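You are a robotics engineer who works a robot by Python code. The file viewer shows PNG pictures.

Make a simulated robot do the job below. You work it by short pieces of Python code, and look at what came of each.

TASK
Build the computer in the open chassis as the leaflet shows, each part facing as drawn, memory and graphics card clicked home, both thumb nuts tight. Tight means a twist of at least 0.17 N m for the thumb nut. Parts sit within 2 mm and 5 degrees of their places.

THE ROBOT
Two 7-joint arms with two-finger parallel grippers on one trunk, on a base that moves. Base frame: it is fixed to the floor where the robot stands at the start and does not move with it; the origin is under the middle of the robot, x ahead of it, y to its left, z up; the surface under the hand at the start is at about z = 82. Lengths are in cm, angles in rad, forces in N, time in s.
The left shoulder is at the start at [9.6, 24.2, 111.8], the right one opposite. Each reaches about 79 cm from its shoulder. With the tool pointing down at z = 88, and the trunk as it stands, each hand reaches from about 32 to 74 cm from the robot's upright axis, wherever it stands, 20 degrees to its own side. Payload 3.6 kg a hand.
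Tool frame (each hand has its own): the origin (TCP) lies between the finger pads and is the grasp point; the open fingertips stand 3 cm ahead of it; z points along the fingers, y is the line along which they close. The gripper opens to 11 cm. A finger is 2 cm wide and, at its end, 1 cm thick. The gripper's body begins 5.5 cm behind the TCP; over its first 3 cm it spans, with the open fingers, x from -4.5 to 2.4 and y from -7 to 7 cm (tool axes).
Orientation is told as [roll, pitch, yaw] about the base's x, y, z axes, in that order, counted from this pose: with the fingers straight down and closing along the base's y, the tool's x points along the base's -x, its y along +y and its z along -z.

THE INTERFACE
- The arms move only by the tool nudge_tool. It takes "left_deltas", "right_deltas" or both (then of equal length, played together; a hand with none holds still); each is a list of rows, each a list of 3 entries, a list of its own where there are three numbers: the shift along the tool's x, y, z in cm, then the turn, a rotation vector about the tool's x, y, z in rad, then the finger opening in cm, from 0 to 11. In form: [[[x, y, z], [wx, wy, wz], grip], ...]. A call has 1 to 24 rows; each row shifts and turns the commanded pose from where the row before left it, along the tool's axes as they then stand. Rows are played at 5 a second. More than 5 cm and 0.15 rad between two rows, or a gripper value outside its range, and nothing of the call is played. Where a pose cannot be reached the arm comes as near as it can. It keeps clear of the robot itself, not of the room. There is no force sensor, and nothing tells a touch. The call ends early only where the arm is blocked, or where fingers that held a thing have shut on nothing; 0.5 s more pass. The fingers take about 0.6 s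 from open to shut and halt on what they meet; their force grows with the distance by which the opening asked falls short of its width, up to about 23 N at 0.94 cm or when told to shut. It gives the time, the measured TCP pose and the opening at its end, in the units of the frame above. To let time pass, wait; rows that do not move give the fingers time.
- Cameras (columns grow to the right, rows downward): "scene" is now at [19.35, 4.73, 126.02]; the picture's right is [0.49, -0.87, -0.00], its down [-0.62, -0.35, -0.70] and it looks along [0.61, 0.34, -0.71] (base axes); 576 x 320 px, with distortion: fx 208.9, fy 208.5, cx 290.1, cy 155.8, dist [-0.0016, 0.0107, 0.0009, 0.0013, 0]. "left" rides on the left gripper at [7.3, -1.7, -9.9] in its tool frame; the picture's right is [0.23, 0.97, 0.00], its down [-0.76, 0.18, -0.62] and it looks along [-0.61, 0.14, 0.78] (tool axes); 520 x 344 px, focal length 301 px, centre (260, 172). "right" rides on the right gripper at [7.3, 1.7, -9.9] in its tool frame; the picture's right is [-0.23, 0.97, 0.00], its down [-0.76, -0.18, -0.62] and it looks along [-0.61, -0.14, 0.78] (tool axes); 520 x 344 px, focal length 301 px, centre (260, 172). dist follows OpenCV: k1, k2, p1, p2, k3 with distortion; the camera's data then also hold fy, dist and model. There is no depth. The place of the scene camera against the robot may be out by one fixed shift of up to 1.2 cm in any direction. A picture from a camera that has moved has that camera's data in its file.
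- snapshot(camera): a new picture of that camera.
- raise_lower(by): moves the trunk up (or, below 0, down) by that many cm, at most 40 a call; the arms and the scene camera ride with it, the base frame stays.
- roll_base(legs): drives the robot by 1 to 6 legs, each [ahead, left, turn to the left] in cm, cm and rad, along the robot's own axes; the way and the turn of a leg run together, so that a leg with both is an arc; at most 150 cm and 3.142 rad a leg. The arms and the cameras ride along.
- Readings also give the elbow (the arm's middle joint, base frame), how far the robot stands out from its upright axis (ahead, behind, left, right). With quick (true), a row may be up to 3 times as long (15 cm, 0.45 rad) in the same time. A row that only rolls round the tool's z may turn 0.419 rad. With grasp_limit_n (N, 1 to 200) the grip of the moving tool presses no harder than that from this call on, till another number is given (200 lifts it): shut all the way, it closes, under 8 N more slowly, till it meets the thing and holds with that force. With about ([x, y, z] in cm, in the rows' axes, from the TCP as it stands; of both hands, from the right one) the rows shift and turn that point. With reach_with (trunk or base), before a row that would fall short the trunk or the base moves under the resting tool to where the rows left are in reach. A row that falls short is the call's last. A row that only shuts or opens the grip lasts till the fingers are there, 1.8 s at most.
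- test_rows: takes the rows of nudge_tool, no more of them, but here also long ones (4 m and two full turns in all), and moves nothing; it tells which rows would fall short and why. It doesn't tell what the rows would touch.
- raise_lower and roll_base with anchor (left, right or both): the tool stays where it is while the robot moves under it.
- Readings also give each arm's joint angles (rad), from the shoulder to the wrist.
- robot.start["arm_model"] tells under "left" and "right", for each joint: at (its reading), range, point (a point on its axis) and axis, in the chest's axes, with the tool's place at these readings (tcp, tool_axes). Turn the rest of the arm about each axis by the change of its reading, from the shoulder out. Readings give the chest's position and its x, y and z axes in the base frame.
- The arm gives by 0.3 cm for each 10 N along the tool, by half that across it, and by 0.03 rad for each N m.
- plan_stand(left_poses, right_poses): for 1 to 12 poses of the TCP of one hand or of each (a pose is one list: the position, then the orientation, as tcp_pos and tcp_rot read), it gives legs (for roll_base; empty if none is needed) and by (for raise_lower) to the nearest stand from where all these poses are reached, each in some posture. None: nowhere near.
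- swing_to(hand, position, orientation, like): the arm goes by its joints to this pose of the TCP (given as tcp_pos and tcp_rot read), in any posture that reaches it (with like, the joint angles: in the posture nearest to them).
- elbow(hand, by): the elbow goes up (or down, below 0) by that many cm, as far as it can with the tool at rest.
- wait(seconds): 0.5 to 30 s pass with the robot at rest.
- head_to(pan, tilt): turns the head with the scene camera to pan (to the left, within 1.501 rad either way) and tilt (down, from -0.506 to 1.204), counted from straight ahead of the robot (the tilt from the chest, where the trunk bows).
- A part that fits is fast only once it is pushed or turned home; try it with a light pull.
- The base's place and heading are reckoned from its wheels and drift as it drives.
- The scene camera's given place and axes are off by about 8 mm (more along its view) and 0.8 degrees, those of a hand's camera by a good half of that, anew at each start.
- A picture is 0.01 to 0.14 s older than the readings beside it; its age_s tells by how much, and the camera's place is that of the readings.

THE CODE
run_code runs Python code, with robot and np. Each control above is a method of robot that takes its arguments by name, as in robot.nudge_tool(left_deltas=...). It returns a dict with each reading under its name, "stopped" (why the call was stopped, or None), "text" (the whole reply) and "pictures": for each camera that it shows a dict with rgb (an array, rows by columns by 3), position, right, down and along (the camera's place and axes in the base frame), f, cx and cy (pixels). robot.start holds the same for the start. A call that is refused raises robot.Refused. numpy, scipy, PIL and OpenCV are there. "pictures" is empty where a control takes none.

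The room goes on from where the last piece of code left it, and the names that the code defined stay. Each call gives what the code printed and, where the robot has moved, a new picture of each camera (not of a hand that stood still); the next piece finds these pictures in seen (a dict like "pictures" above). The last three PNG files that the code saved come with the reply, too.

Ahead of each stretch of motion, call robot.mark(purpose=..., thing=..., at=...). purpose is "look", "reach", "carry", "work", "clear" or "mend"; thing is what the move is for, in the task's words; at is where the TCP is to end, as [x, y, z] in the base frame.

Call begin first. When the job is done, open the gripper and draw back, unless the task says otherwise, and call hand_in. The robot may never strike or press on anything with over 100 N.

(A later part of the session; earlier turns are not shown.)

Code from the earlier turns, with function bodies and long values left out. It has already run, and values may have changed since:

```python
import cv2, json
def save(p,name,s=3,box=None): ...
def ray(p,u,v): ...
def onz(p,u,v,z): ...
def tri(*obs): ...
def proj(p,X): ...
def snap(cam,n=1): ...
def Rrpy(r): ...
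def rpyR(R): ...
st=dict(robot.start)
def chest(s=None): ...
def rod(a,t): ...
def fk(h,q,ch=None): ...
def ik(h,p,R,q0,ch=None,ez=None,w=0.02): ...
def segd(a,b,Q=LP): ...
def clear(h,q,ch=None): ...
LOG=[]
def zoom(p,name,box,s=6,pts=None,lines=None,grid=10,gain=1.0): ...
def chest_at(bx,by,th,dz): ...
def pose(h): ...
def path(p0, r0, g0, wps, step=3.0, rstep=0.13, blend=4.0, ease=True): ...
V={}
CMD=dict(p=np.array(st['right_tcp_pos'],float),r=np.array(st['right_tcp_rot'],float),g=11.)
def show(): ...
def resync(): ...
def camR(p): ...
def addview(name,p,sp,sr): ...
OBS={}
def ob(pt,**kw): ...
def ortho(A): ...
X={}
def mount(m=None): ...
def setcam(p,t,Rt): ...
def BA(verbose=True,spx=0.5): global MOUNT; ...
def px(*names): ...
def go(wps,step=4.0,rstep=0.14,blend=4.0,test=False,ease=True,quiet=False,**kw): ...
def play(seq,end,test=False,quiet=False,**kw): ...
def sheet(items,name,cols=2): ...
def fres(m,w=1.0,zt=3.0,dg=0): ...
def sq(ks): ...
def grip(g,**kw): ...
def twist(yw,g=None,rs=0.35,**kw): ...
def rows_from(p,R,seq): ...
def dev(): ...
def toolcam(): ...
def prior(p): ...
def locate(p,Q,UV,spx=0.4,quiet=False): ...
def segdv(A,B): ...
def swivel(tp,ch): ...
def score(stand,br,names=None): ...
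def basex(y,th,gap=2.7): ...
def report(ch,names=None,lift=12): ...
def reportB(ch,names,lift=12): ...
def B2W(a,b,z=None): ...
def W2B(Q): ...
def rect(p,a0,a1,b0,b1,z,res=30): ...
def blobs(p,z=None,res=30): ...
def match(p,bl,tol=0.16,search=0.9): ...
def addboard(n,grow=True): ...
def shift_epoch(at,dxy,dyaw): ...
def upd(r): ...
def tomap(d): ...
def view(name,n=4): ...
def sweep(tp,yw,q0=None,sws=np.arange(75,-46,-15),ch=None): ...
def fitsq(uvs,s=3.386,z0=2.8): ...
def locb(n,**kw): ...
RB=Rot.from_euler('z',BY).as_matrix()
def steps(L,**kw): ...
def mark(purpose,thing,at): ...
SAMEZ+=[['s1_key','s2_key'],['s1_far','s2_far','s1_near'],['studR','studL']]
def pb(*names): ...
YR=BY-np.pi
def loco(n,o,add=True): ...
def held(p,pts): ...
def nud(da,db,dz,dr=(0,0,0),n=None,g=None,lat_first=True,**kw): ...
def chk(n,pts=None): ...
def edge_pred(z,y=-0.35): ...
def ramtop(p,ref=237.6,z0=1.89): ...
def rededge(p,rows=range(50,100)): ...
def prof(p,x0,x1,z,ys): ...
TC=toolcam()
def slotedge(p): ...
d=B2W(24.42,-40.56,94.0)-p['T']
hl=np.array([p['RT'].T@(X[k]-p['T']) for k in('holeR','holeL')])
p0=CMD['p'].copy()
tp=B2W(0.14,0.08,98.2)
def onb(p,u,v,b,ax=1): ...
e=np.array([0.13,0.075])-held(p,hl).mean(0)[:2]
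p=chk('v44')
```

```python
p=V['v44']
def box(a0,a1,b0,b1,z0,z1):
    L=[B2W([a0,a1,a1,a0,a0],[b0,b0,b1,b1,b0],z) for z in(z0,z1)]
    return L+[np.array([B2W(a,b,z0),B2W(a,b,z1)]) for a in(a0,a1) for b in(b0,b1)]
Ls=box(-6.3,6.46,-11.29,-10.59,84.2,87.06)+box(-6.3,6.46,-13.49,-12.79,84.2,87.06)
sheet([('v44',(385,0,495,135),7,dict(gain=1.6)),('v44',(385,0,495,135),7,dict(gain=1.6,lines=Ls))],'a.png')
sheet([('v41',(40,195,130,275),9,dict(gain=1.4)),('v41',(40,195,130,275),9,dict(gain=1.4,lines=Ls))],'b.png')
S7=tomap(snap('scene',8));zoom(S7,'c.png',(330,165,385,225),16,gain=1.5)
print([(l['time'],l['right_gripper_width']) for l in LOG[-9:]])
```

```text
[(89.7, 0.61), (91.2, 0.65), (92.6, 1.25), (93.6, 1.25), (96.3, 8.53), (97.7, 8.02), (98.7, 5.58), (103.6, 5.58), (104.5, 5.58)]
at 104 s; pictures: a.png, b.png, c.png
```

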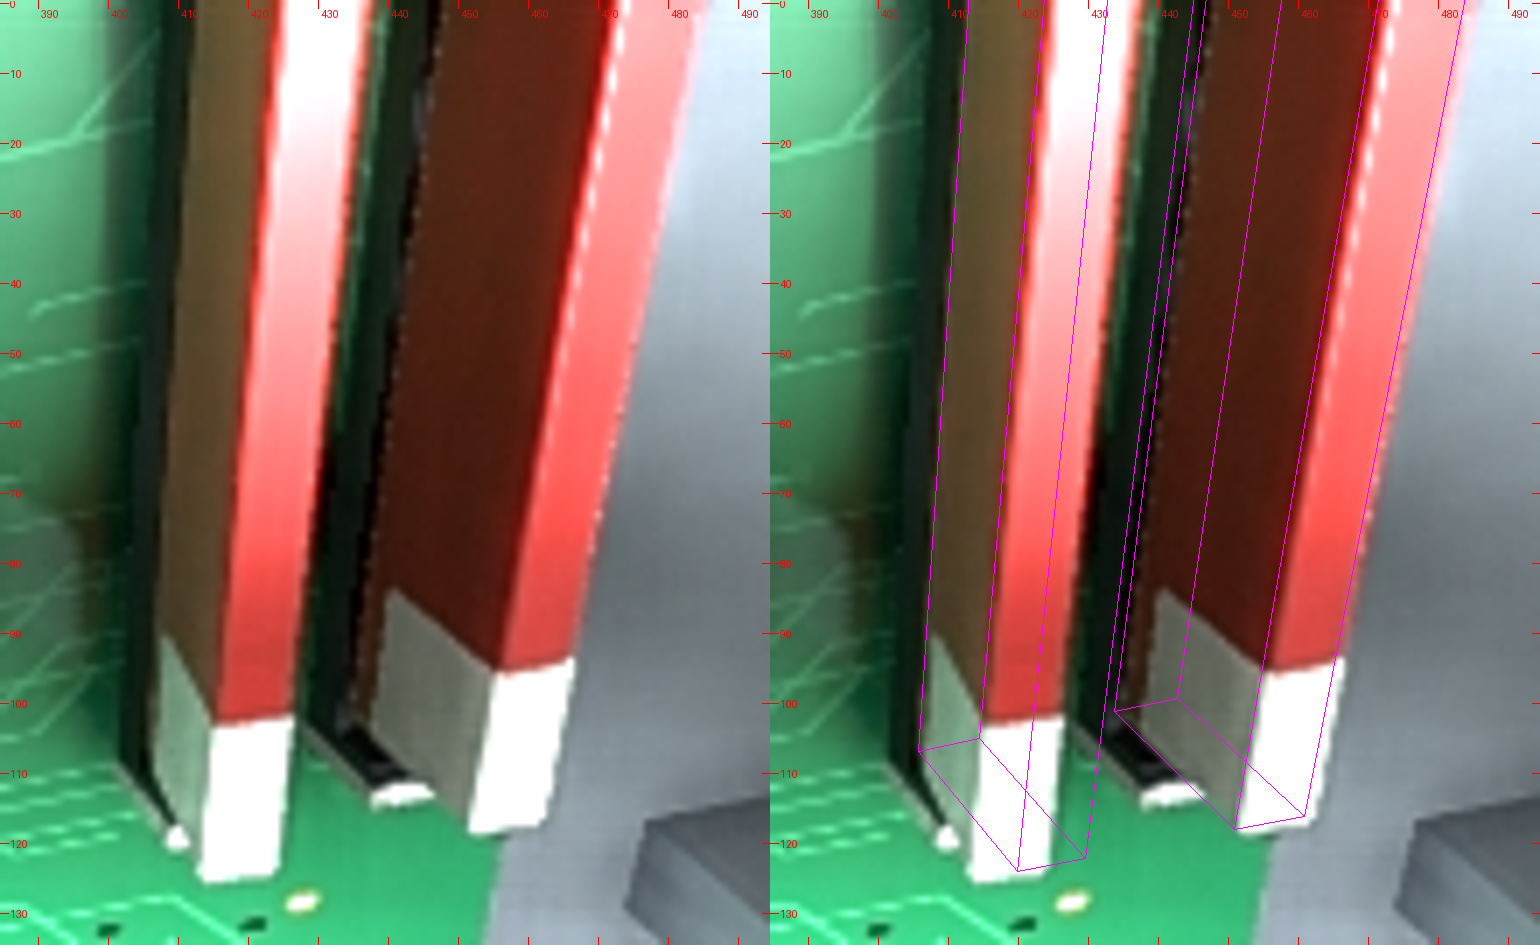

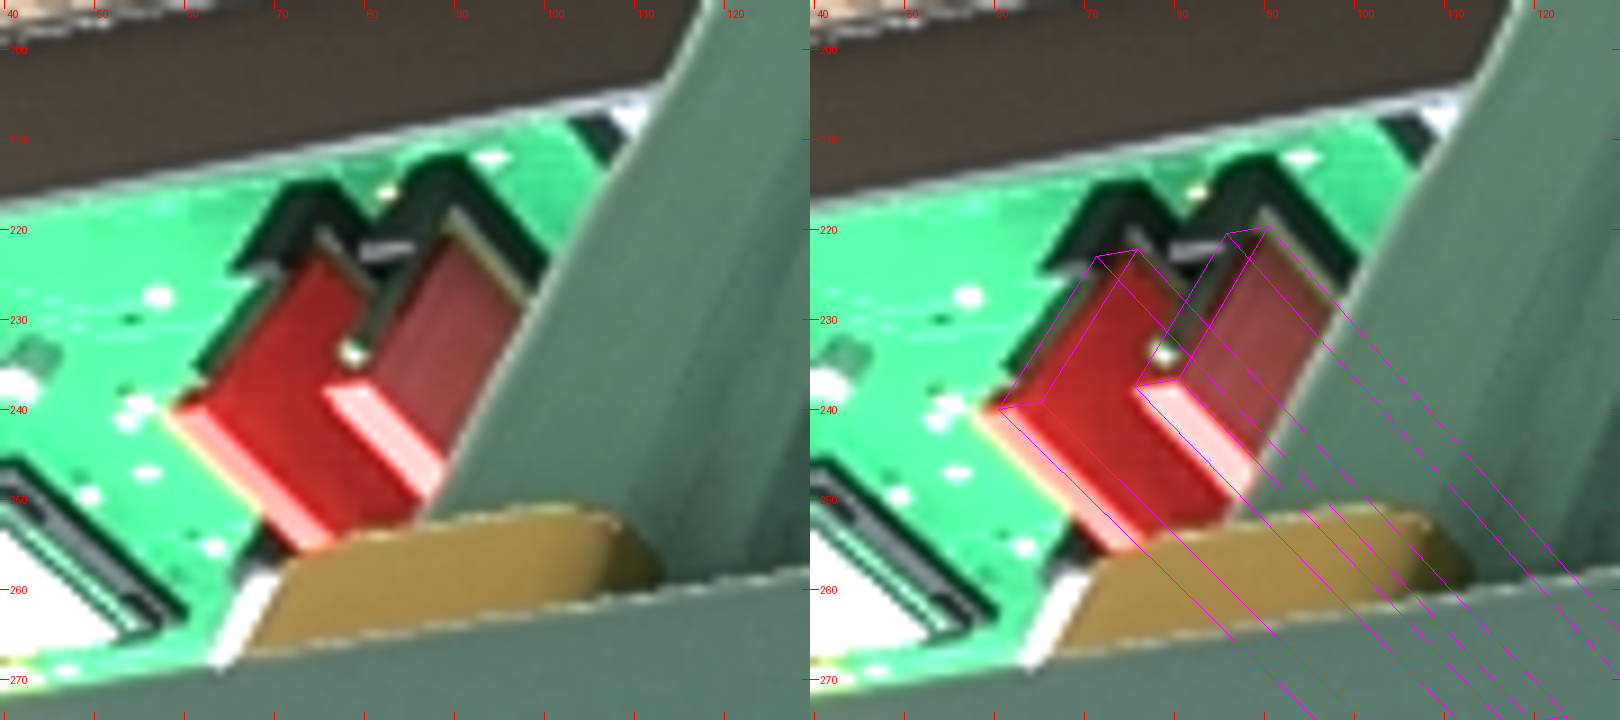

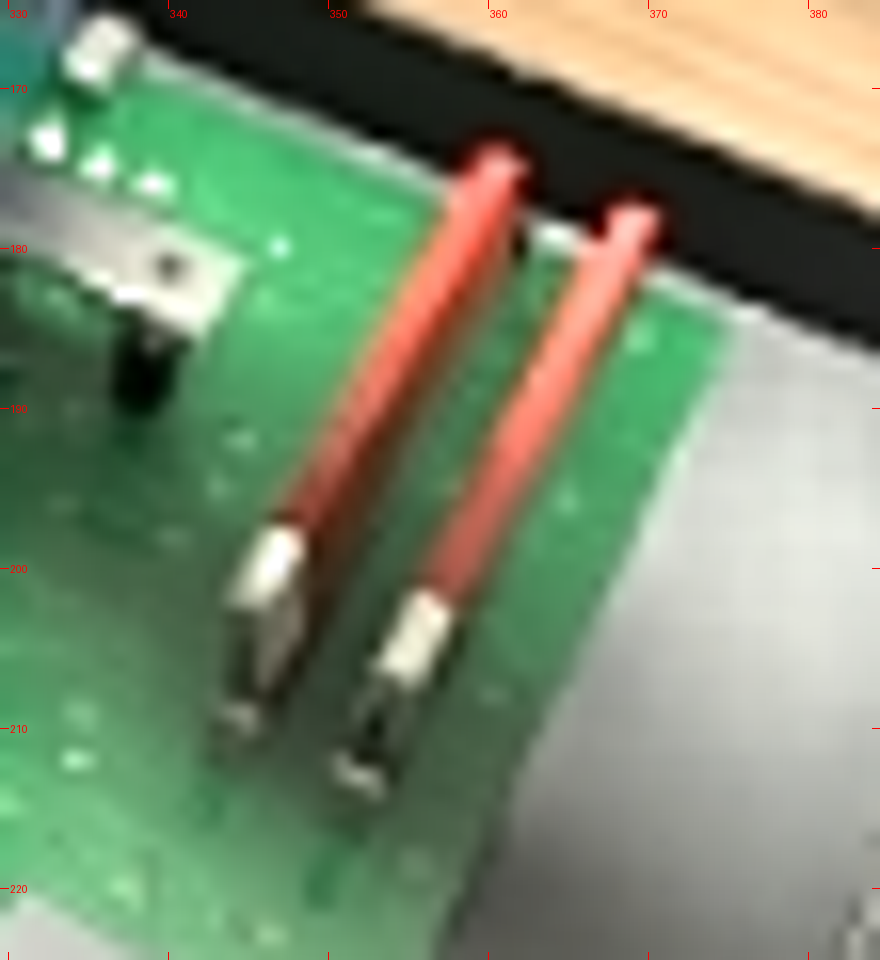

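```python
def topedges(p,b0,a0=0.5,a1=3,z=87.0):
    bs=np.arange(b0+1.0,b0-1.0,-0.005);A,B=np.meshgrid(np.linspace(a0,a1,40),bs,indexing='ij');uv=proj(p,B2W(A,B,z).reshape(-1,3)).reshape(A.shape+(2,)).astype(np.float32)
    g=cv2.remap(p['rgb'].astype(np.float32),uv[...,0],uv[...,1],cv2.INTER_CUBIC).mean(0)[:,0];d=np.gradient(g);e0,e1=bs[np.argmax(d)],bs[np.argmin(d)]
    return round(e0,2),round(e1,2),round((e0+e1)/2,3)
for n in('v30','v31','v32','v33','v34','v35','v36','v37','v38','v39','v40'):print(n,W2B(V[n]['T']).round(2),*topedges(V[n],-10.8))
for n in('v43','v44'):print(n,*topedges(V[n],-10.8,-4,-1),'|',*topedges(V[n],-13.1,-4,-1))
print('finger outline',[onb(dict(TC),u,v,1,0) if 0 else (lambda o,d:(o+d*(0.97-o[0])/d[0]).round(2))(*ray(TC,u,v)) for u,v in[(233,122),(230.5,149),(219,154),(212,195),(206,233),(293,113),(298,137),(307,138),(316,180),(324,220)]])
print('yellow',[W2B(onz(V['v11'],*uv,82.8)).round(1) for uv in[(15,128),(50,112),(80,127),(162,215)]],'green',[W2B(onz(V['v3'],*uv,83)).round(1) for uv in[(461,133),(437,64),(375,70)]],'wall',W2B(onz(V['v11'],122,0,86.3)))
zoom(V['v2'],'a.png',(260,0,520,200),5,lines=box(15.5,23.5,-12,-6.4,82.3,93)+box(18.4,20.6,-16.6,-1.8,83.2,83.5))
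```

```text
v30 [  0.3  -13.15  91.27] -10.51 -11.17 -10.84
v31 [ -0.09 -13.08  90.79] -10.54 -11.2 -10.865
v32 [ -0.02 -13.1   90.05] -10.45 -11.12 -10.78
v33 [  0.04 -13.07  89.48] -10.49 -11.16 -10.825
v34 [ -0.08 -13.15  88.52] -10.55 -11.23 -10.888
v35 [ -0.04 -13.09  88.53] -10.5 -11.19 -10.84
v36 [  0.1  -13.11  88.67] -10.48 -11.16 -10.815
v37 [ -0.09 -13.11  88.5 ] -10.48 -11.17 -10.825
v38 [  0.02 -13.06  88.05] -10.43 -11.11 -10.765
v39 [ -0.03 -13.15  87.87] -10.5 -11.18 -10.838
v40 [  0.08 -13.13  88.49] -10.52 -11.2 -10.858
v43 -10.19 -10.89 -10.538 | -12.93 -13.61 -13.265
v44 -10.17 -10.88 -10.523 | -12.92 -13.6 -13.258
finger outline [array([ 0.97, -1.37,  2.63]), array([ 0.97, -1.31,  0.41]), array([ 0.97, -1.78,  0.21]), array([ 0.97, -1.76, -2.2 ]), array([ 0.97, -1.73, -3.85]), array([0.97, 1.41, 2.29]), array([0.97, 1.44, 0.3 ]), array([0.97, 1.76, 0.11]), array([ 0.97,  1.75, -2.36]), array([ 0.97,  1.73, -4.05])]
yellow [array([26.7, -4.3, 82.8]), array([22.4, -4.9, 82.8]), array([20.7, -2.9, 82.8]), array([18.4, 10.1, 82.8])] green [array([ 24.4, -13.3,  83. ]), array([ 13.3, -21.2,  83. ]), array([ 14.2, -29.4,  83. ])] wall [  9.848 -11.684  86.3  ]
at 104 s; pictures: a.png
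```

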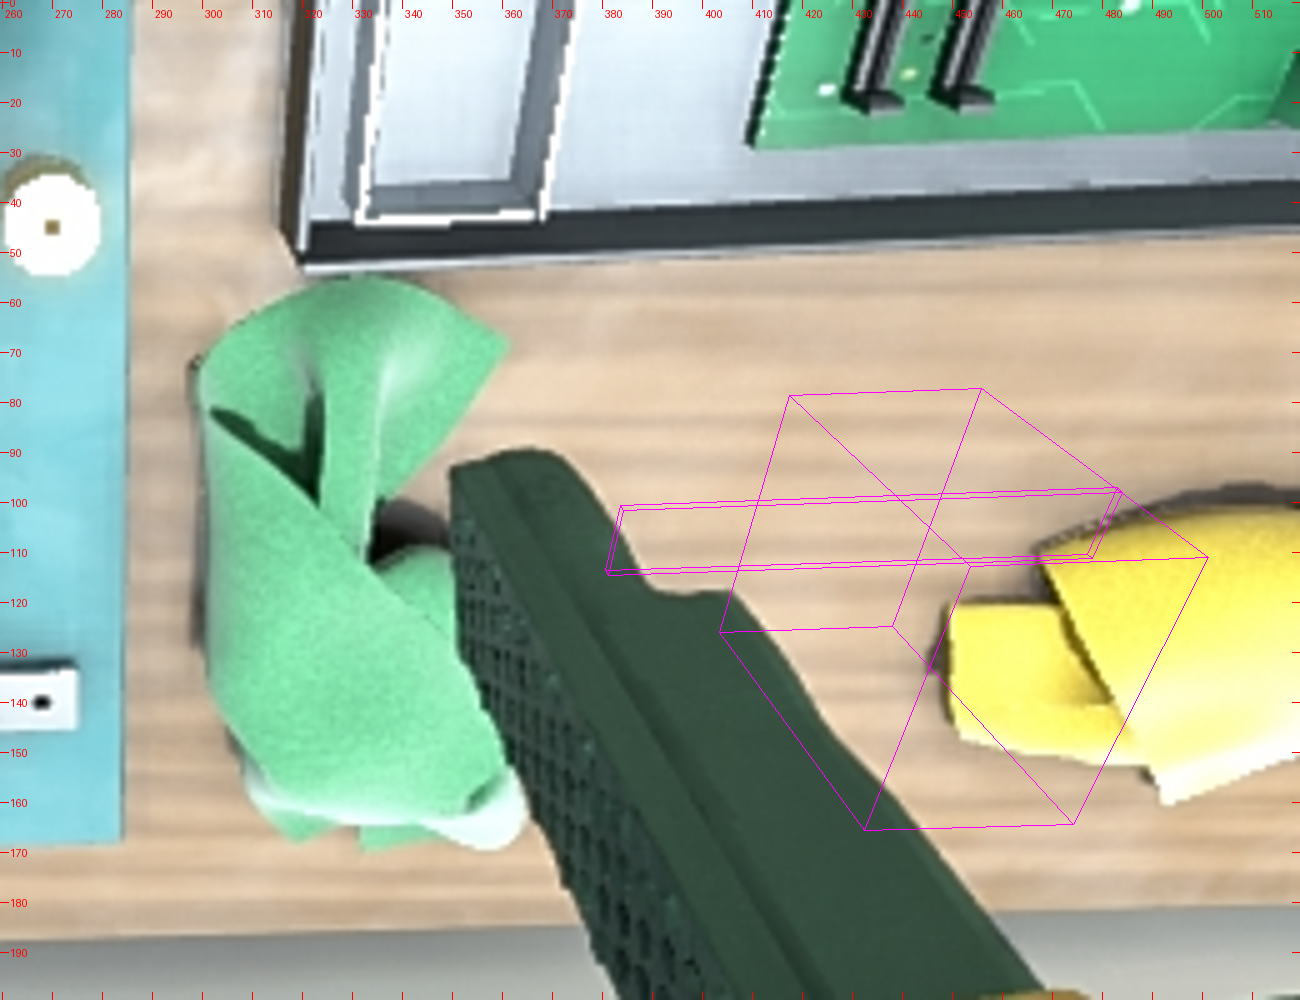

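```python
_BA=BA
def BA(*a,**k):
    keep={n:(p['T'].copy(),p['RT'].copy()) for n,p in V.items() if 'T' in p};_BA(*a,**k)
    used={v for o in OBS.values() if len(o)>=2 for v in o}
    for n,(t,R) in keep.items():
        if n not in used:setcam(V[n],t,R)
tp=B2W(17,-11,94.3)
mark('mend','cooler',tp)
p0=CMD['p'].copy()
go([(p0+[0,0,3.5],YR,0),(tp+[0,0,6.7],YR,0),(tp,YR,0)],step=3,blend=2)
p=view('v45')
Ls=[B2W([10,10],[-27,10],82.3),B2W([10,10],[-27,10],86.2)]
zoom(p,'a.png',(0,0,520,260),3,grid=20,lines=Ls)
```

```text
t 107.6 stop None pos [60.01, 54.84, 94.33] rot [-0.002, 0.003, -2.9849] g 5.58 | cmd [60.071 54.863 94.3  ] [ 0.     0.    -2.985] 
   q [-0.297, 1.957, -0.393, 1.477, -1.265, 0.991, 0.757] elb [48.72, 34.84, 131.12] {'upper': 22.6, 'fore': 24.5, 'hand': 30.2, 'cam': 34.2} [[3.142, -3.665]]
at 108 s; pictures: scene, right, a.png
```

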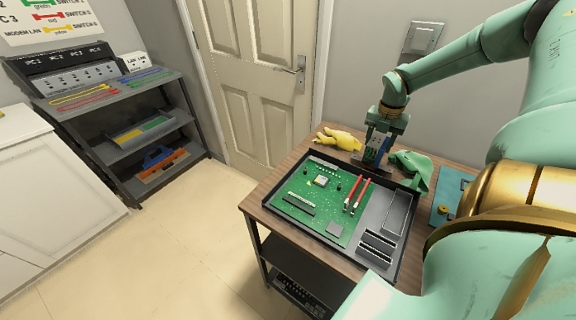

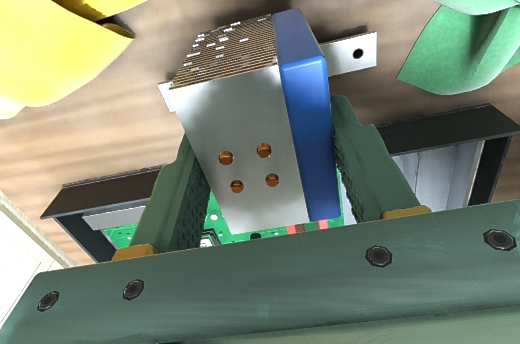

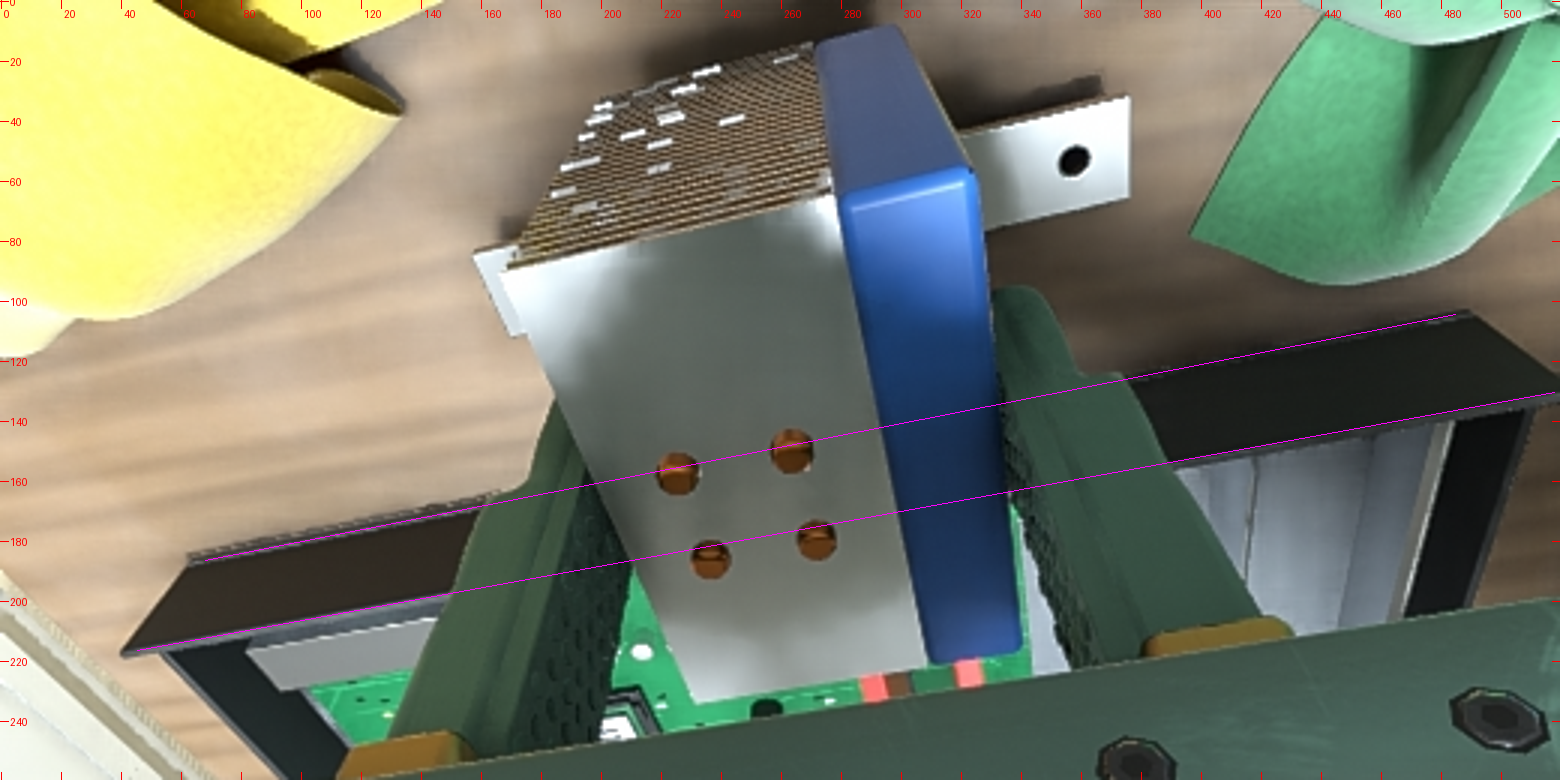

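```python
nud(0,0,-0.75,n=3)
steps([(CMD['p']+[0,0,0.1],CMD['r'],8)],quiet=True)
mark('mend','first memory stick',B2W(0.08,-10.75,88.6))
p0=CMD['p'].copy()
go([(p0+[0,0,5.5],YR,8),(B2W(9,-10.9,99),YR,5.5)],step=3,blend=1.5,quiet=True)
view('v46');addboard('v46')
go([(B2W(2,-10.8,93),YR,2.6)],step=3,quiet=True)
view('v47');addboard('v47');BA(False)
Ls=box(-6.3,6.46,-11.29,-10.59,84.2,87.06)[1:2]+box(-6.3,6.46,-13.49,-12.79,84.2,87.06)[1:2]
for n,f in(('v46','a.png'),('v47','b.png')):
    uv=proj(V[n],B2W(6.5,-12,86))[0];print(uv);v0=max(0,uv[1]-35)
    sheet([(n,(uv[0]-45,v0,uv[0]+45,v0+70),10,dict(gain=1.5)),(n,(uv[0]-45,v0,uv[0]+70,v0+190),5,dict(gain=1.3,lines=Ls))],f)
```

```text
t 108.5 stop None pos [59.84, 54.82, 93.58] rot [0.0, 0.003, -2.9849] g 5.58 | cmd [60.071 54.863 93.55 ] [ 0.     0.    -2.985] 
   q [-0.323, 1.944, -0.374, 1.473, -1.274, 0.981, 0.766] elb [48.95, 35.06, 130.68] {'upper': 22.3, 'fore': 24.1, 'hand': 30.2, 'cam': 34.2} [[3.316, -3.665]]
v46 55 matched 38
v47 69 matched 59
rms 0.18 mount [ 0.133 -0.247  0.271] [ 2.164 -1.266  5.522] sd [0.019 0.017 0.028] [0.637 0.692 1.284]
bad [('cpu_g', 'R1', [0.5, -1.5]), ('#10', 'v46', [-1.2, 0.5]), ('#193', 'v33', [1.6, -0.4]), ('#193', 'v47', [-1.5, -0.1])]
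[284.24   87.782]
[267.496   3.642]
at 112 s; pictures: scene, right, a.png, b.png
```

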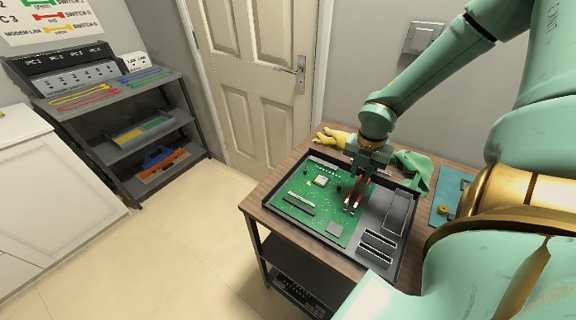

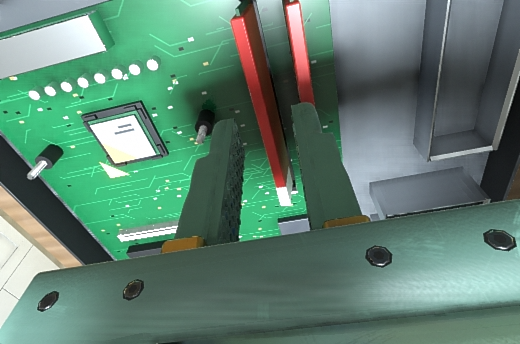

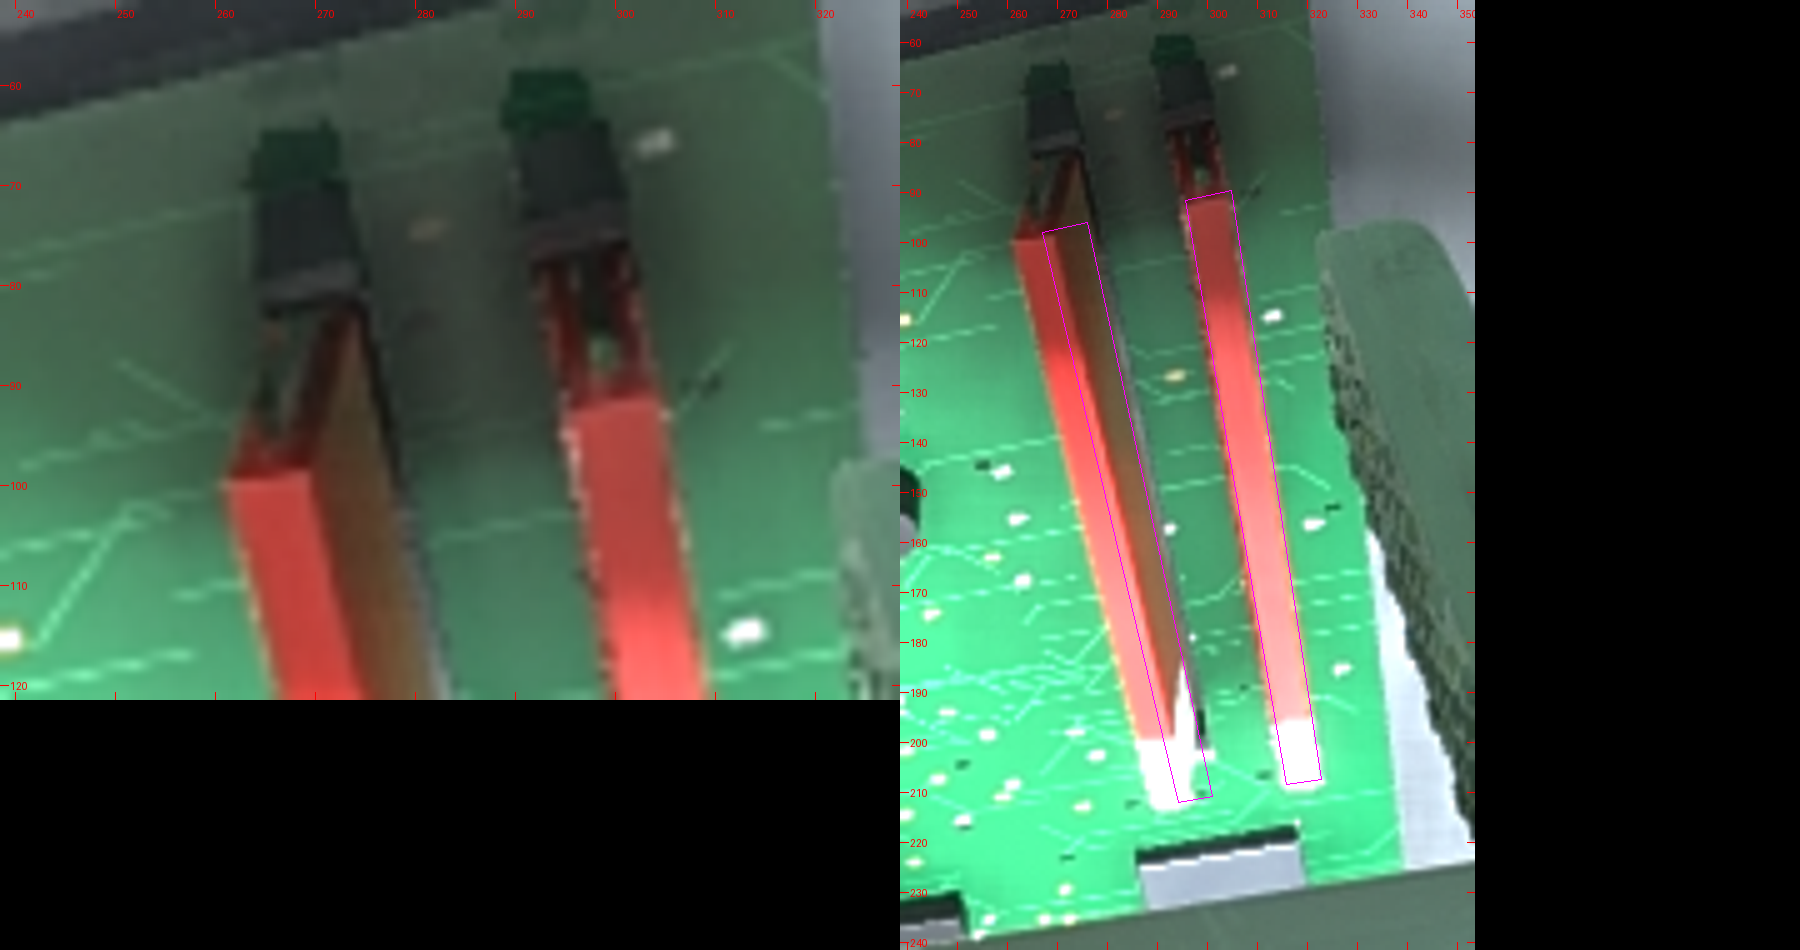

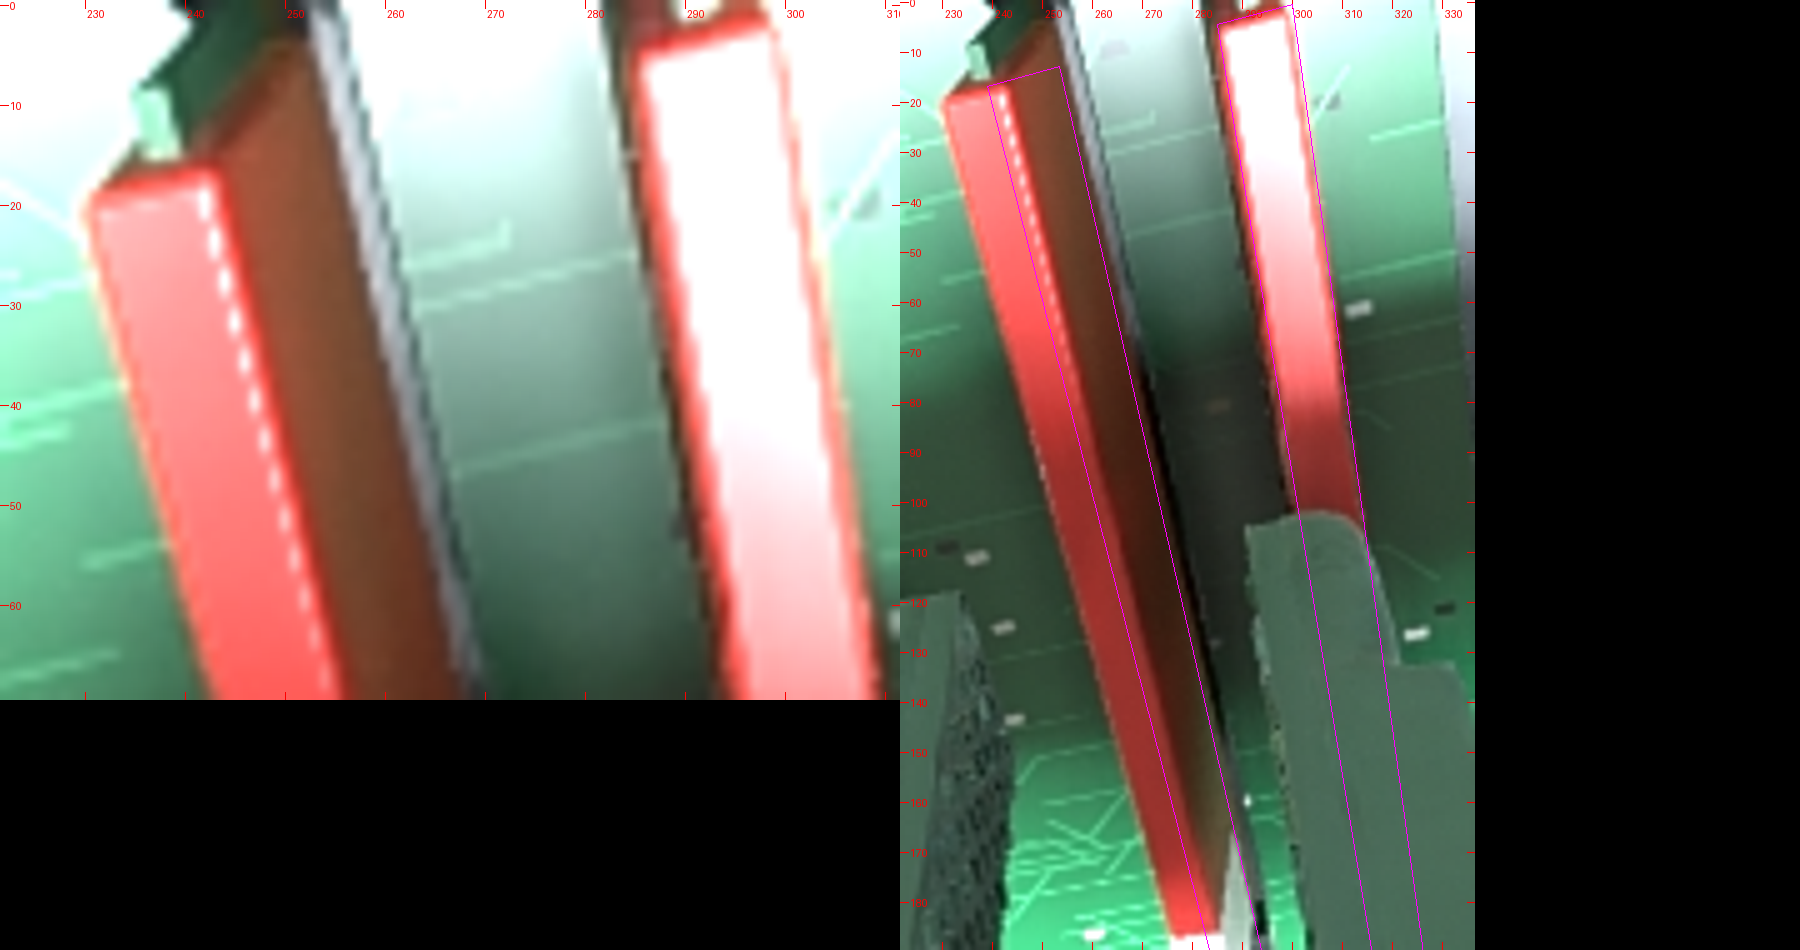

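```python
def tb(**kw):
    Q,e=tri(*[(V[n],*uv) for n,uv in kw.items()]);return W2B(Q).round(2),e
print(tb(v46=(265.2,99),v47=(236.7,17.6),v41=(60.2,239.7)),tb(v46=(289.5,199.3),v47=(280,186.5),v43=(416.7,96.3)))
print(tb(v46=(300,92),v47=(292,3),v41=(78,237.3)),tb(v46=(316.5,195.3),v43=(455.8,89)))
for n in('v30','v31','v32','v33','v34','v36','v38','v39','v40'):
    p=V[n]
    if n not in('v30','v33'):
        bl=blobs(p);mt,_=match(p,bl);mt=[(i,k) for i,k in mt if k in X];locate(p,[X[k] for i,k in mt],[bl[i][1] for i,k in mt],quiet=True)
    print(n,W2B(p['T']).round(2),*topedges(p,-10.8,z=87.15))
print('holder ref',*topedges(V['v18'],-56.05,12,15,86.13),*topedges(V['v19'],-56.05,12,15,86.13),*topedges(V['v28'],-56.05,13,16,86.13))
zoom(tomap(snap('scene',6)),'a.png',(300,100,430,230),8,gain=1.4)
```

```text
(array([  6.4 , -10.45,  86.95]), [0.04, 0.03, 0.01]) (array([ -4.35, -10.44,  87.19]), [0.03, 0.02, 0.02])
(array([  6.41, -13.11,  87.08]), [0.05, 0.03, 0.02]) (array([ -4.36, -13.08,  87.26]), [0.03, 0.03])
v30 [  0.31 -13.16  91.26] -10.56 -11.21 -10.885
v31 [  0.01 -13.07  90.82] -10.56 -11.21 -10.883
v32 [  0.05 -13.17  90.06] -10.56 -11.22 -10.888
v33 [  0.04 -13.07  89.47] -10.55 -11.23 -10.89
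v34 [  0.02 -13.09  88.49] -10.55 -11.23 -10.888
v36 [  0.06 -13.12  88.66] -10.56 -11.23 -10.89
v38 [  0.02 -13.16  88.08] -10.57 -11.25 -10.905
v39 [  0.02 -13.16  87.88] -10.56 -11.24 -10.9
v40 [  0.15 -13.12  88.51] -10.55 -11.22 -10.885
holder ref -55.76 -56.43 -56.09 -55.77 -56.44 -56.1 -55.72 -56.41 -56.063
at 112 s; pictures: a.png
```

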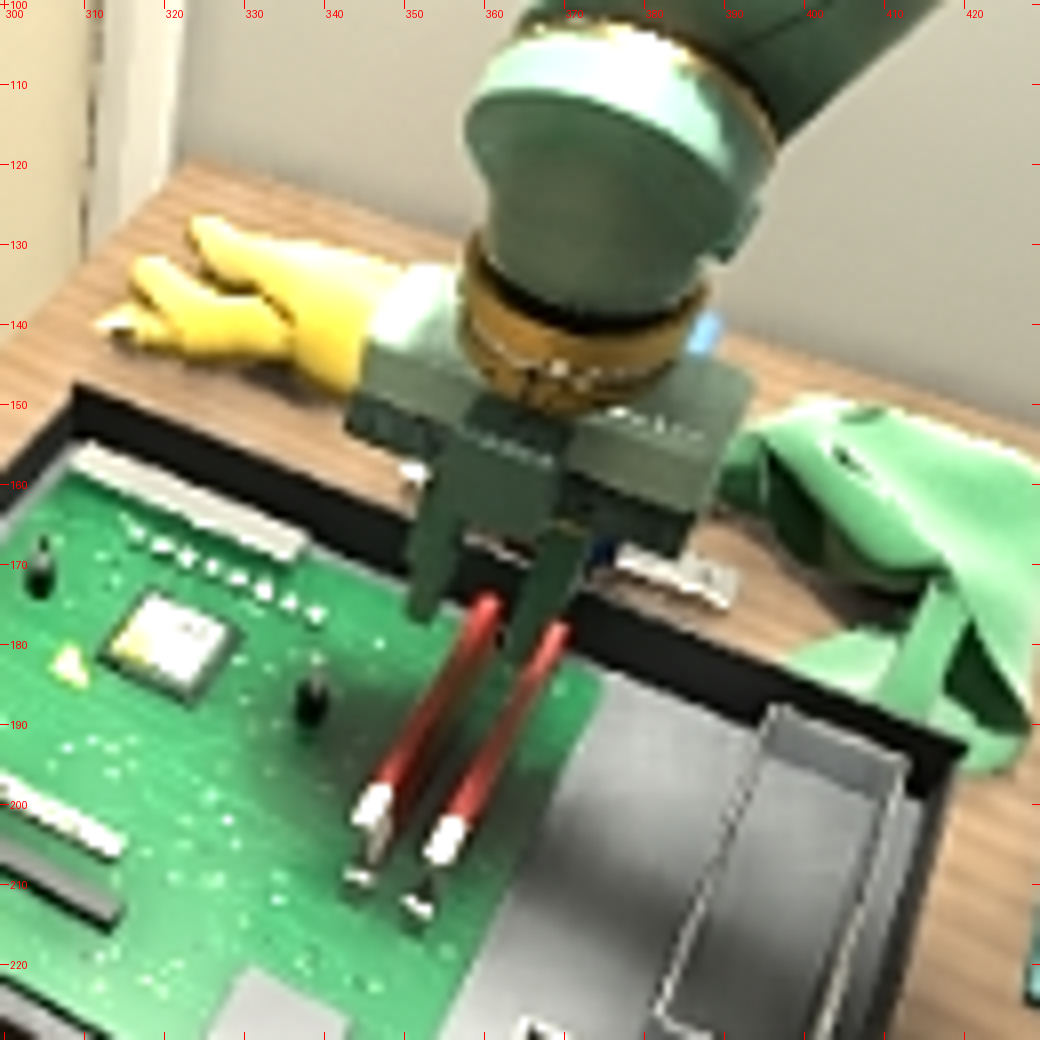

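```python
off=CMD['p']-V['v47']['T'];print(RB.T@off)
tp=B2W(0.08,-10.58,89.1)+off*[1,1,0]
go([(tp+[0,0,2.2],[0,0.003,YR],1.5)],step=2,quiet=True)
ends=np.array([[6.65,-0.012,5.5],[-6.65,-0.005,5.5]]);p=chk('v48')
e=np.array([0.08,-10.58])-W2B(p['T'])[:2]
assert st['right_gripper_width']<1.65
nud(e[0],e[1],-2.25,n=3,quiet=True);p=chk('v49')
grip(0,grasp_limit_n=4)
e=np.array([0.08,-10.94])-W2B(p['T'])[:2]
nud(0,e[1],0,n=2,lat_first=False,quiet=True);p=chk('v50');print(slotedge(p),rededge(p),topedges(p,-13.1,z=87.15))
sheet([('v49',(200,0,340,130),6,dict(gain=1.3)),('v50',(200,0,340,130),6,dict(gain=1.3))],'a.png',2)
```

```text
[ 0.095  0.017 -0.045]
   >> v48 T [  0.072 -10.634  91.356] cmd [  0.175 -10.563  91.3  ] lag z 0.06 rpy [ 0.006  0.002 -2.986] g 1.45 
      [[6.73, -10.66, 85.87], [-6.57, -10.65, 85.84]]
   >> v49 T [  0.039 -10.506  89.002] cmd [  0.183 -10.51   89.05 ] lag z -0.05 rpy [ 0.     0.008 -2.986] g 1.45 
      [[6.73, -10.51, 83.55], [-6.57, -10.49, 83.45]]
t 115.3 stop None pos [43.36, 52.38, 89.04] rot [0.006, 0.003, -2.9879] g 0.64 | cmd [43.384 52.718 89.05 ] [ 0.     0.003 -2.985] 
   q [-0.525, 2.164, -0.342, 2.073, -1.674, 0.518, 1.787] elb [46.71, 40.45, 133.98] {'upper': 25.5, 'fore': 22.6, 'hand': 24.2, 'cam': 25.3} [[1.396, -4.712]]
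   >> v50 T [  0.024 -10.916  89.08 ] cmd [  0.183 -10.943  89.05 ] lag z 0.03 rpy [-0.001  0.004 -2.986] g 0.63 
      [[6.7, -10.91, 83.61], [-6.6, -10.9, 83.55]]
[0.45  0.45  0.455] 238.83 (np.float64(-12.73), np.float64(-13.49), np.float64(-13.105))
at 116 s; pictures: scene, right, a.png
```

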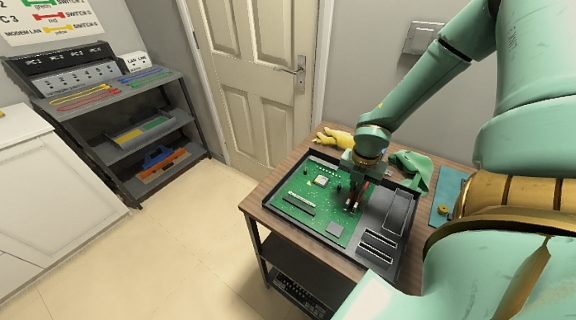

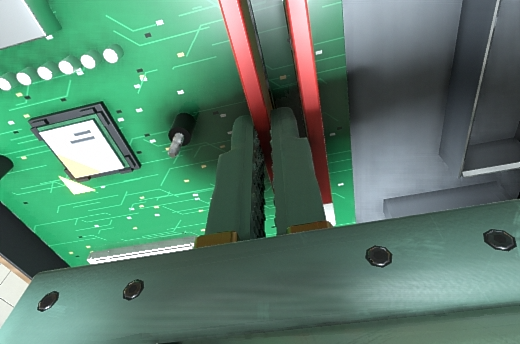

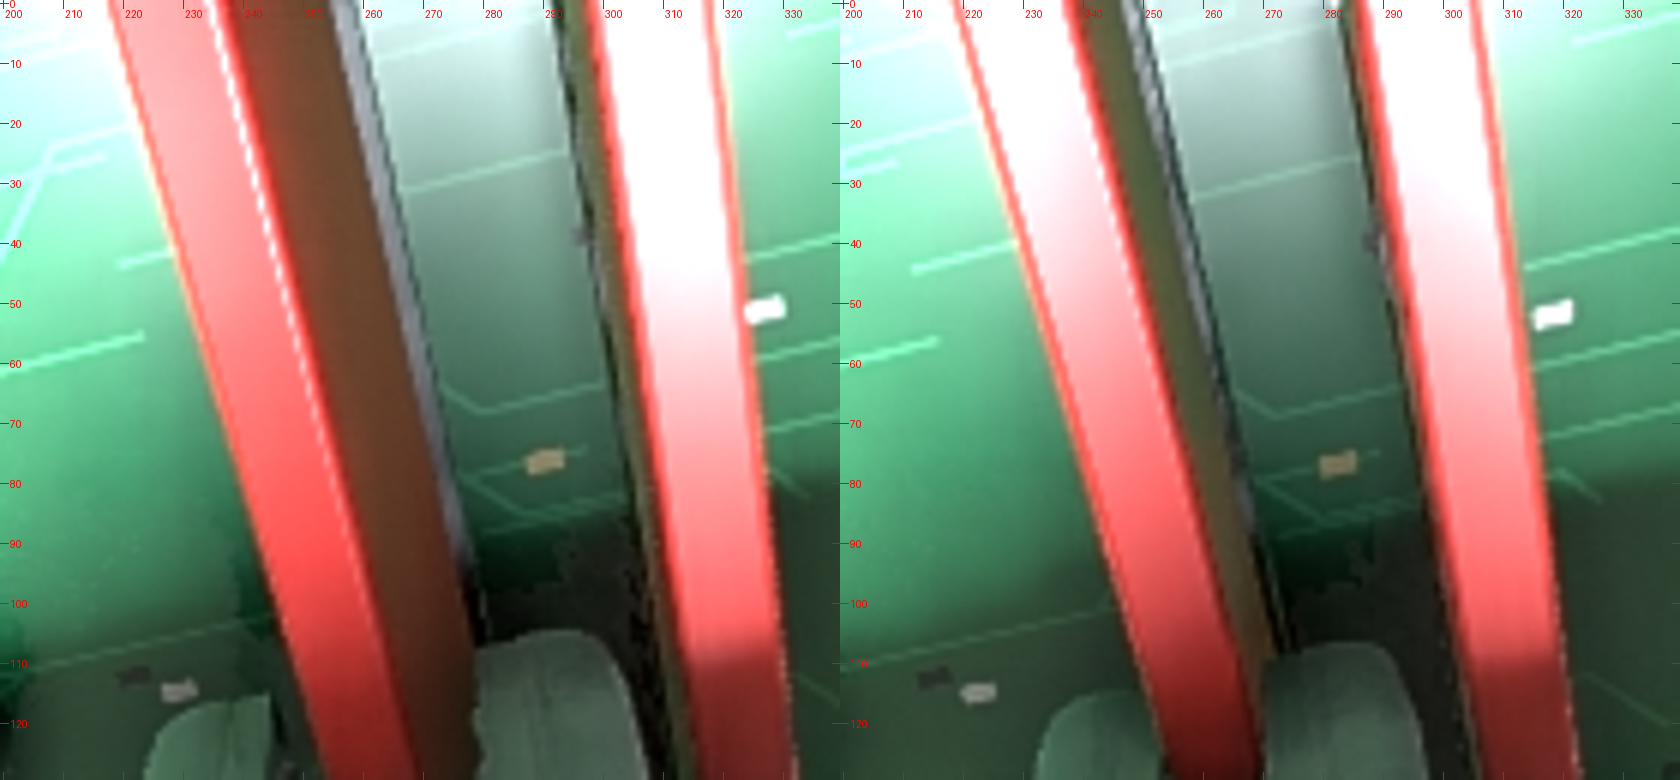

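```python
REF=rededge(V['v50']);Z0=V['v50']['T'][2]-87.1
p0=CMD['p'].copy();r0=CMD['r'].copy()
steps([(p0+RB@[0,-0.02,0.05],r0,0),(p0+RB@[0,-0.02,0.35],r0,0),(p0+RB@[0,-0.02,0.75],r0,0)],grasp_limit_n=9,quiet=True)
p=chk('v51');print(slotedge(p),ramtop(p,REF,Z0))
```

```text
>> v51 T [  0.104 -10.978  89.408] cmd [  0.183 -10.963  89.8  ] lag z -0.39 rpy [-0.003  0.001 -2.986] g 0.58 
      [[6.76, -10.96, 83.91], [-6.54, -10.95, 83.9]]
[0.39  0.395 0.4  ] 87.28
at 117 s; pictures: scene, right
```

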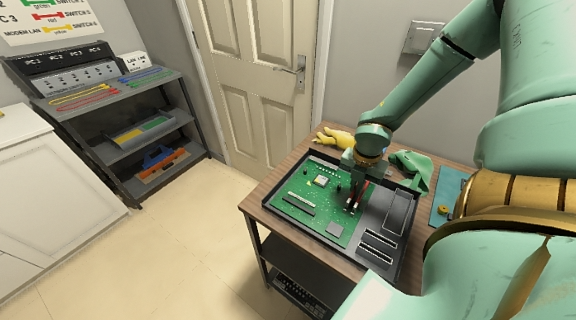

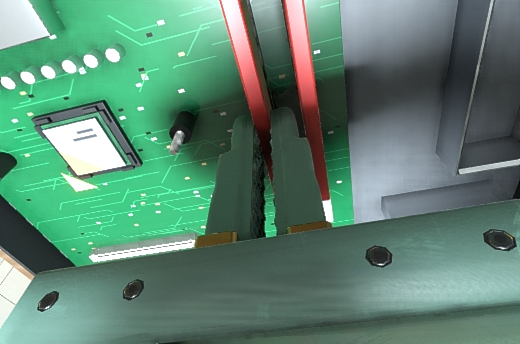

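```python
e1=rededge(V['v51'])
nud(0,0,0.5,n=2,quiet=True)
p=chk('v52');print(slotedge(p),REF,e1,rededge(p),ramtop(p,REF,Z0))
```

```text
>> v52 T [  0.069 -10.977  90.243] cmd [  0.183 -10.963  90.3  ] lag z -0.06 rpy [-0.004  0.006 -2.987] g 0.58 
      [[6.75, -10.96, 84.78], [-6.55, -10.93, 84.7]]
[0.405 0.405 0.405] 238.83 239.46 239.39 88.13
at 118 s; pictures: scene, right
```

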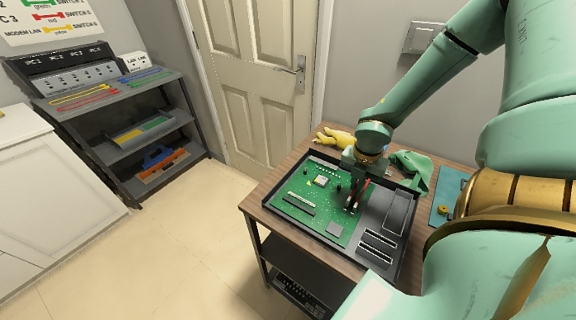

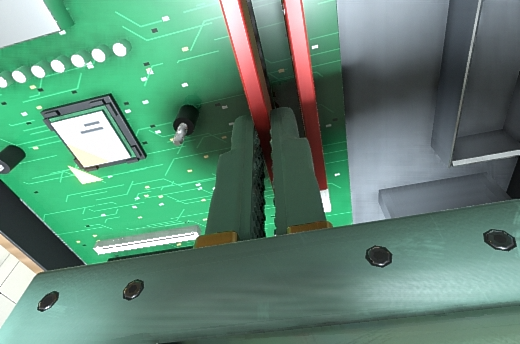

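```python
p0=CMD['p'].copy();r0=CMD['r']+[0.002,0,0.002]
steps([(p0+[0,0,0.4],r0,0),(p0+[0,0,0.8],r0,0),(p0+[0,0,0.8],r0,0),(p0+[0,0,0.4],r0,0),(p0+[0,0,0],r0,0),(p0+[0,0,-0.4],r0,0)],grasp_limit_n=200,quiet=True)
p=chk('v53');print(slotedge(p),rededge(p),ramtop(p,REF,Z0))
```

```text
>> v53 T [  0.077 -10.979  90.079] cmd [  0.183 -10.963  89.9  ] lag z 0.18 rpy [-0.003  0.006 -2.987] g 0.58 
      [[6.76, -10.97, 84.62], [-6.54, -10.94, 84.54]]
[0.39  0.395 0.395] 239.43 87.96
at 120 s; pictures: scene
```

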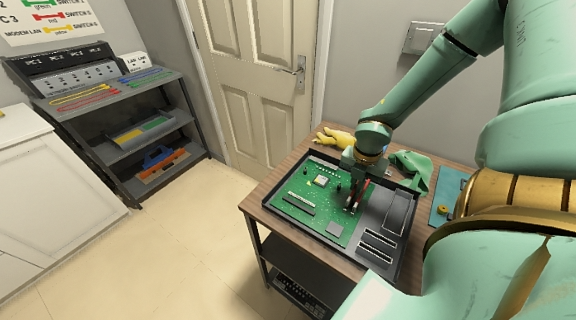

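```python
REF=239.43;Z0=2.0
mark('work','first memory stick',B2W(0.08,-10.94,89))
nud(0,0.01,-0.95,n=3,quiet=True);p=chk('v54');print(slotedge(p),ramtop(p,REF,Z0))
if abs(slotedge(p).mean()-0.417)<0.03:
    try:nud(0,0,-0.95,n=3,quiet=True)
    except RuntimeError as e:print(e)
    p=chk('v55');print(slotedge(p),ramtop(p,REF,Z0))
```

```text
>> v54 T [  0.043 -10.942  89.46 ] cmd [  0.183 -10.953  88.95 ] lag z 0.51 rpy [-0.005  0.007 -2.986] g 0.63 
      [[6.73, -10.91, 84.01], [-6.57, -10.9, 83.91]]
[0.445 0.455 0.45 ] 87.57
at 121 s; pictures: scene, right
```

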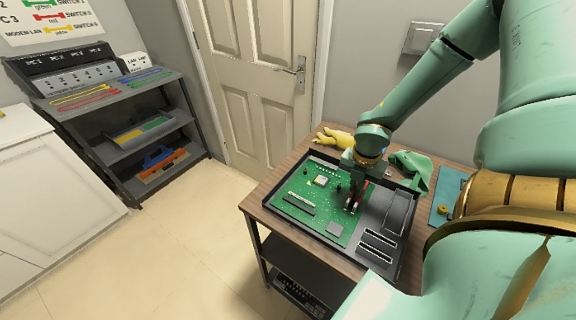

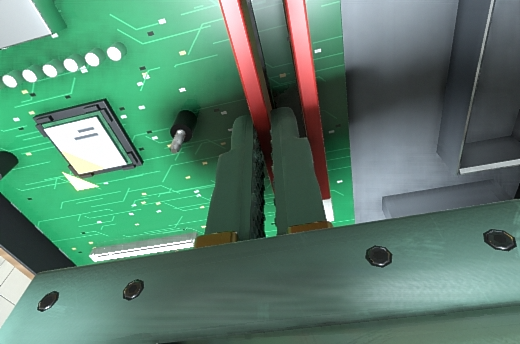

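```python
nud(0,-0.05,-0.35,dr=(0.003,0,0),n=2,quiet=True);p=chk('v55');print(slotedge(p),rededge(p),ramtop(p,REF,Z0))
if ramtop(p,REF,Z0)<87.42:
    try:nud(0,0.02,-0.65,n=3,quiet=True)
    except RuntimeError as e:print(e)
    p=chk('v56');print(slotedge(p),rededge(p),ramtop(p,REF,Z0))
```

```text
>> v55 T [  0.027 -10.898  89.161] cmd [  0.183 -11.003  88.6  ] lag z 0.56 rpy [ 0.004  0.007 -2.985] g 0.62 
      [[6.72, -10.91, 83.71], [-6.58, -10.91, 83.61]]
[0.44 0.44 0.45] 238.02 87.49
at 121 s; pictures: scene, right
```

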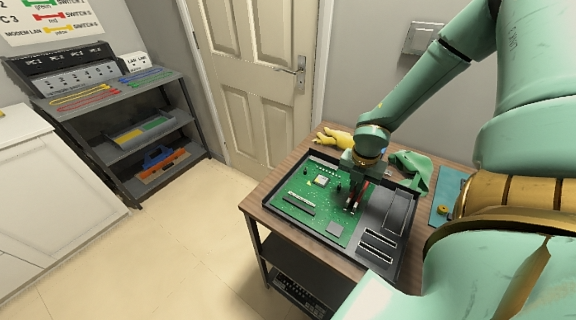

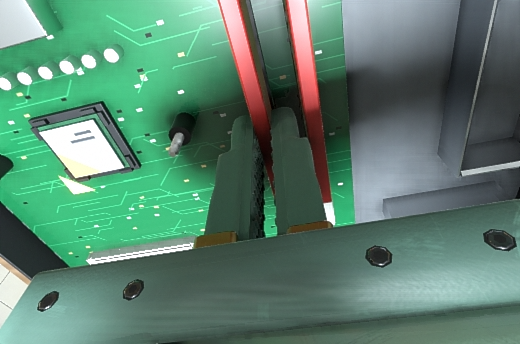

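```python
mark('mend','first memory stick',B2W(0.08,-10.94,88.7))
nud(0.02,0.0,0.9,dr=(-0.002,-0.002,0),n=2,quiet=True);p=chk('v56');print(slotedge(p),rededge(p),ramtop(p,REF,Z0))
```

```text
>> v56 T [  0.051 -10.957  89.321] cmd [  0.203 -11.003  89.5  ] lag z -0.18 rpy [ 0.004  0.002 -2.985] g 0.61 
      [[6.71, -10.97, 83.84], [-6.59, -10.97, 83.81]]
[0.38 0.37 0.37] 237.77 87.71
at 122 s; pictures: scene
```

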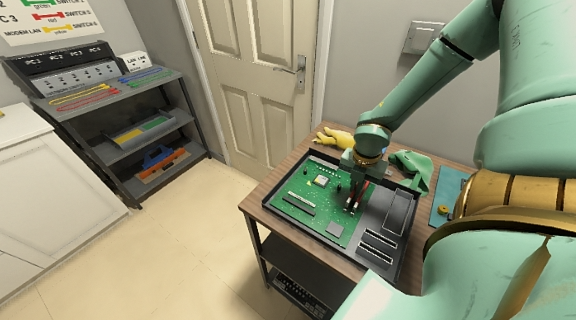

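```python
mark('work','first memory stick',B2W(0.08,-10.94,88.7))
nud(0,0.0,-0.8,n=3,quiet=True);p=chk('v57');print(slotedge(p),rededge(p),ramtop(p,REF,Z0))
if abs(slotedge(p).mean()-0.405)<0.027:
    nud(0,0,-0.5,n=2,quiet=True);p=chk('v58');print(slotedge(p),rededge(p),ramtop(p,REF,Z0))
```

```text
>> v57 T [  0.042 -10.967  89.202] cmd [  0.203 -11.003  88.7  ] lag z 0.50 rpy [ 0.002  0.004 -2.985] g 0.61 
      [[6.71, -10.97, 83.73], [-6.59, -10.97, 83.68]]
[0.38  0.385 0.375] 237.76 87.59
   >> v58 T [  0.017 -10.946  88.801] cmd [  0.203 -11.003  88.2  ] lag z 0.60 rpy [ 0.004  0.005 -2.985] g 0.64 
      [[6.7, -10.95, 83.34], [-6.6, -10.96, 83.27]]
[0.395 0.395 0.395] 236.14 87.57
at 124 s; pictures: scene, right
```

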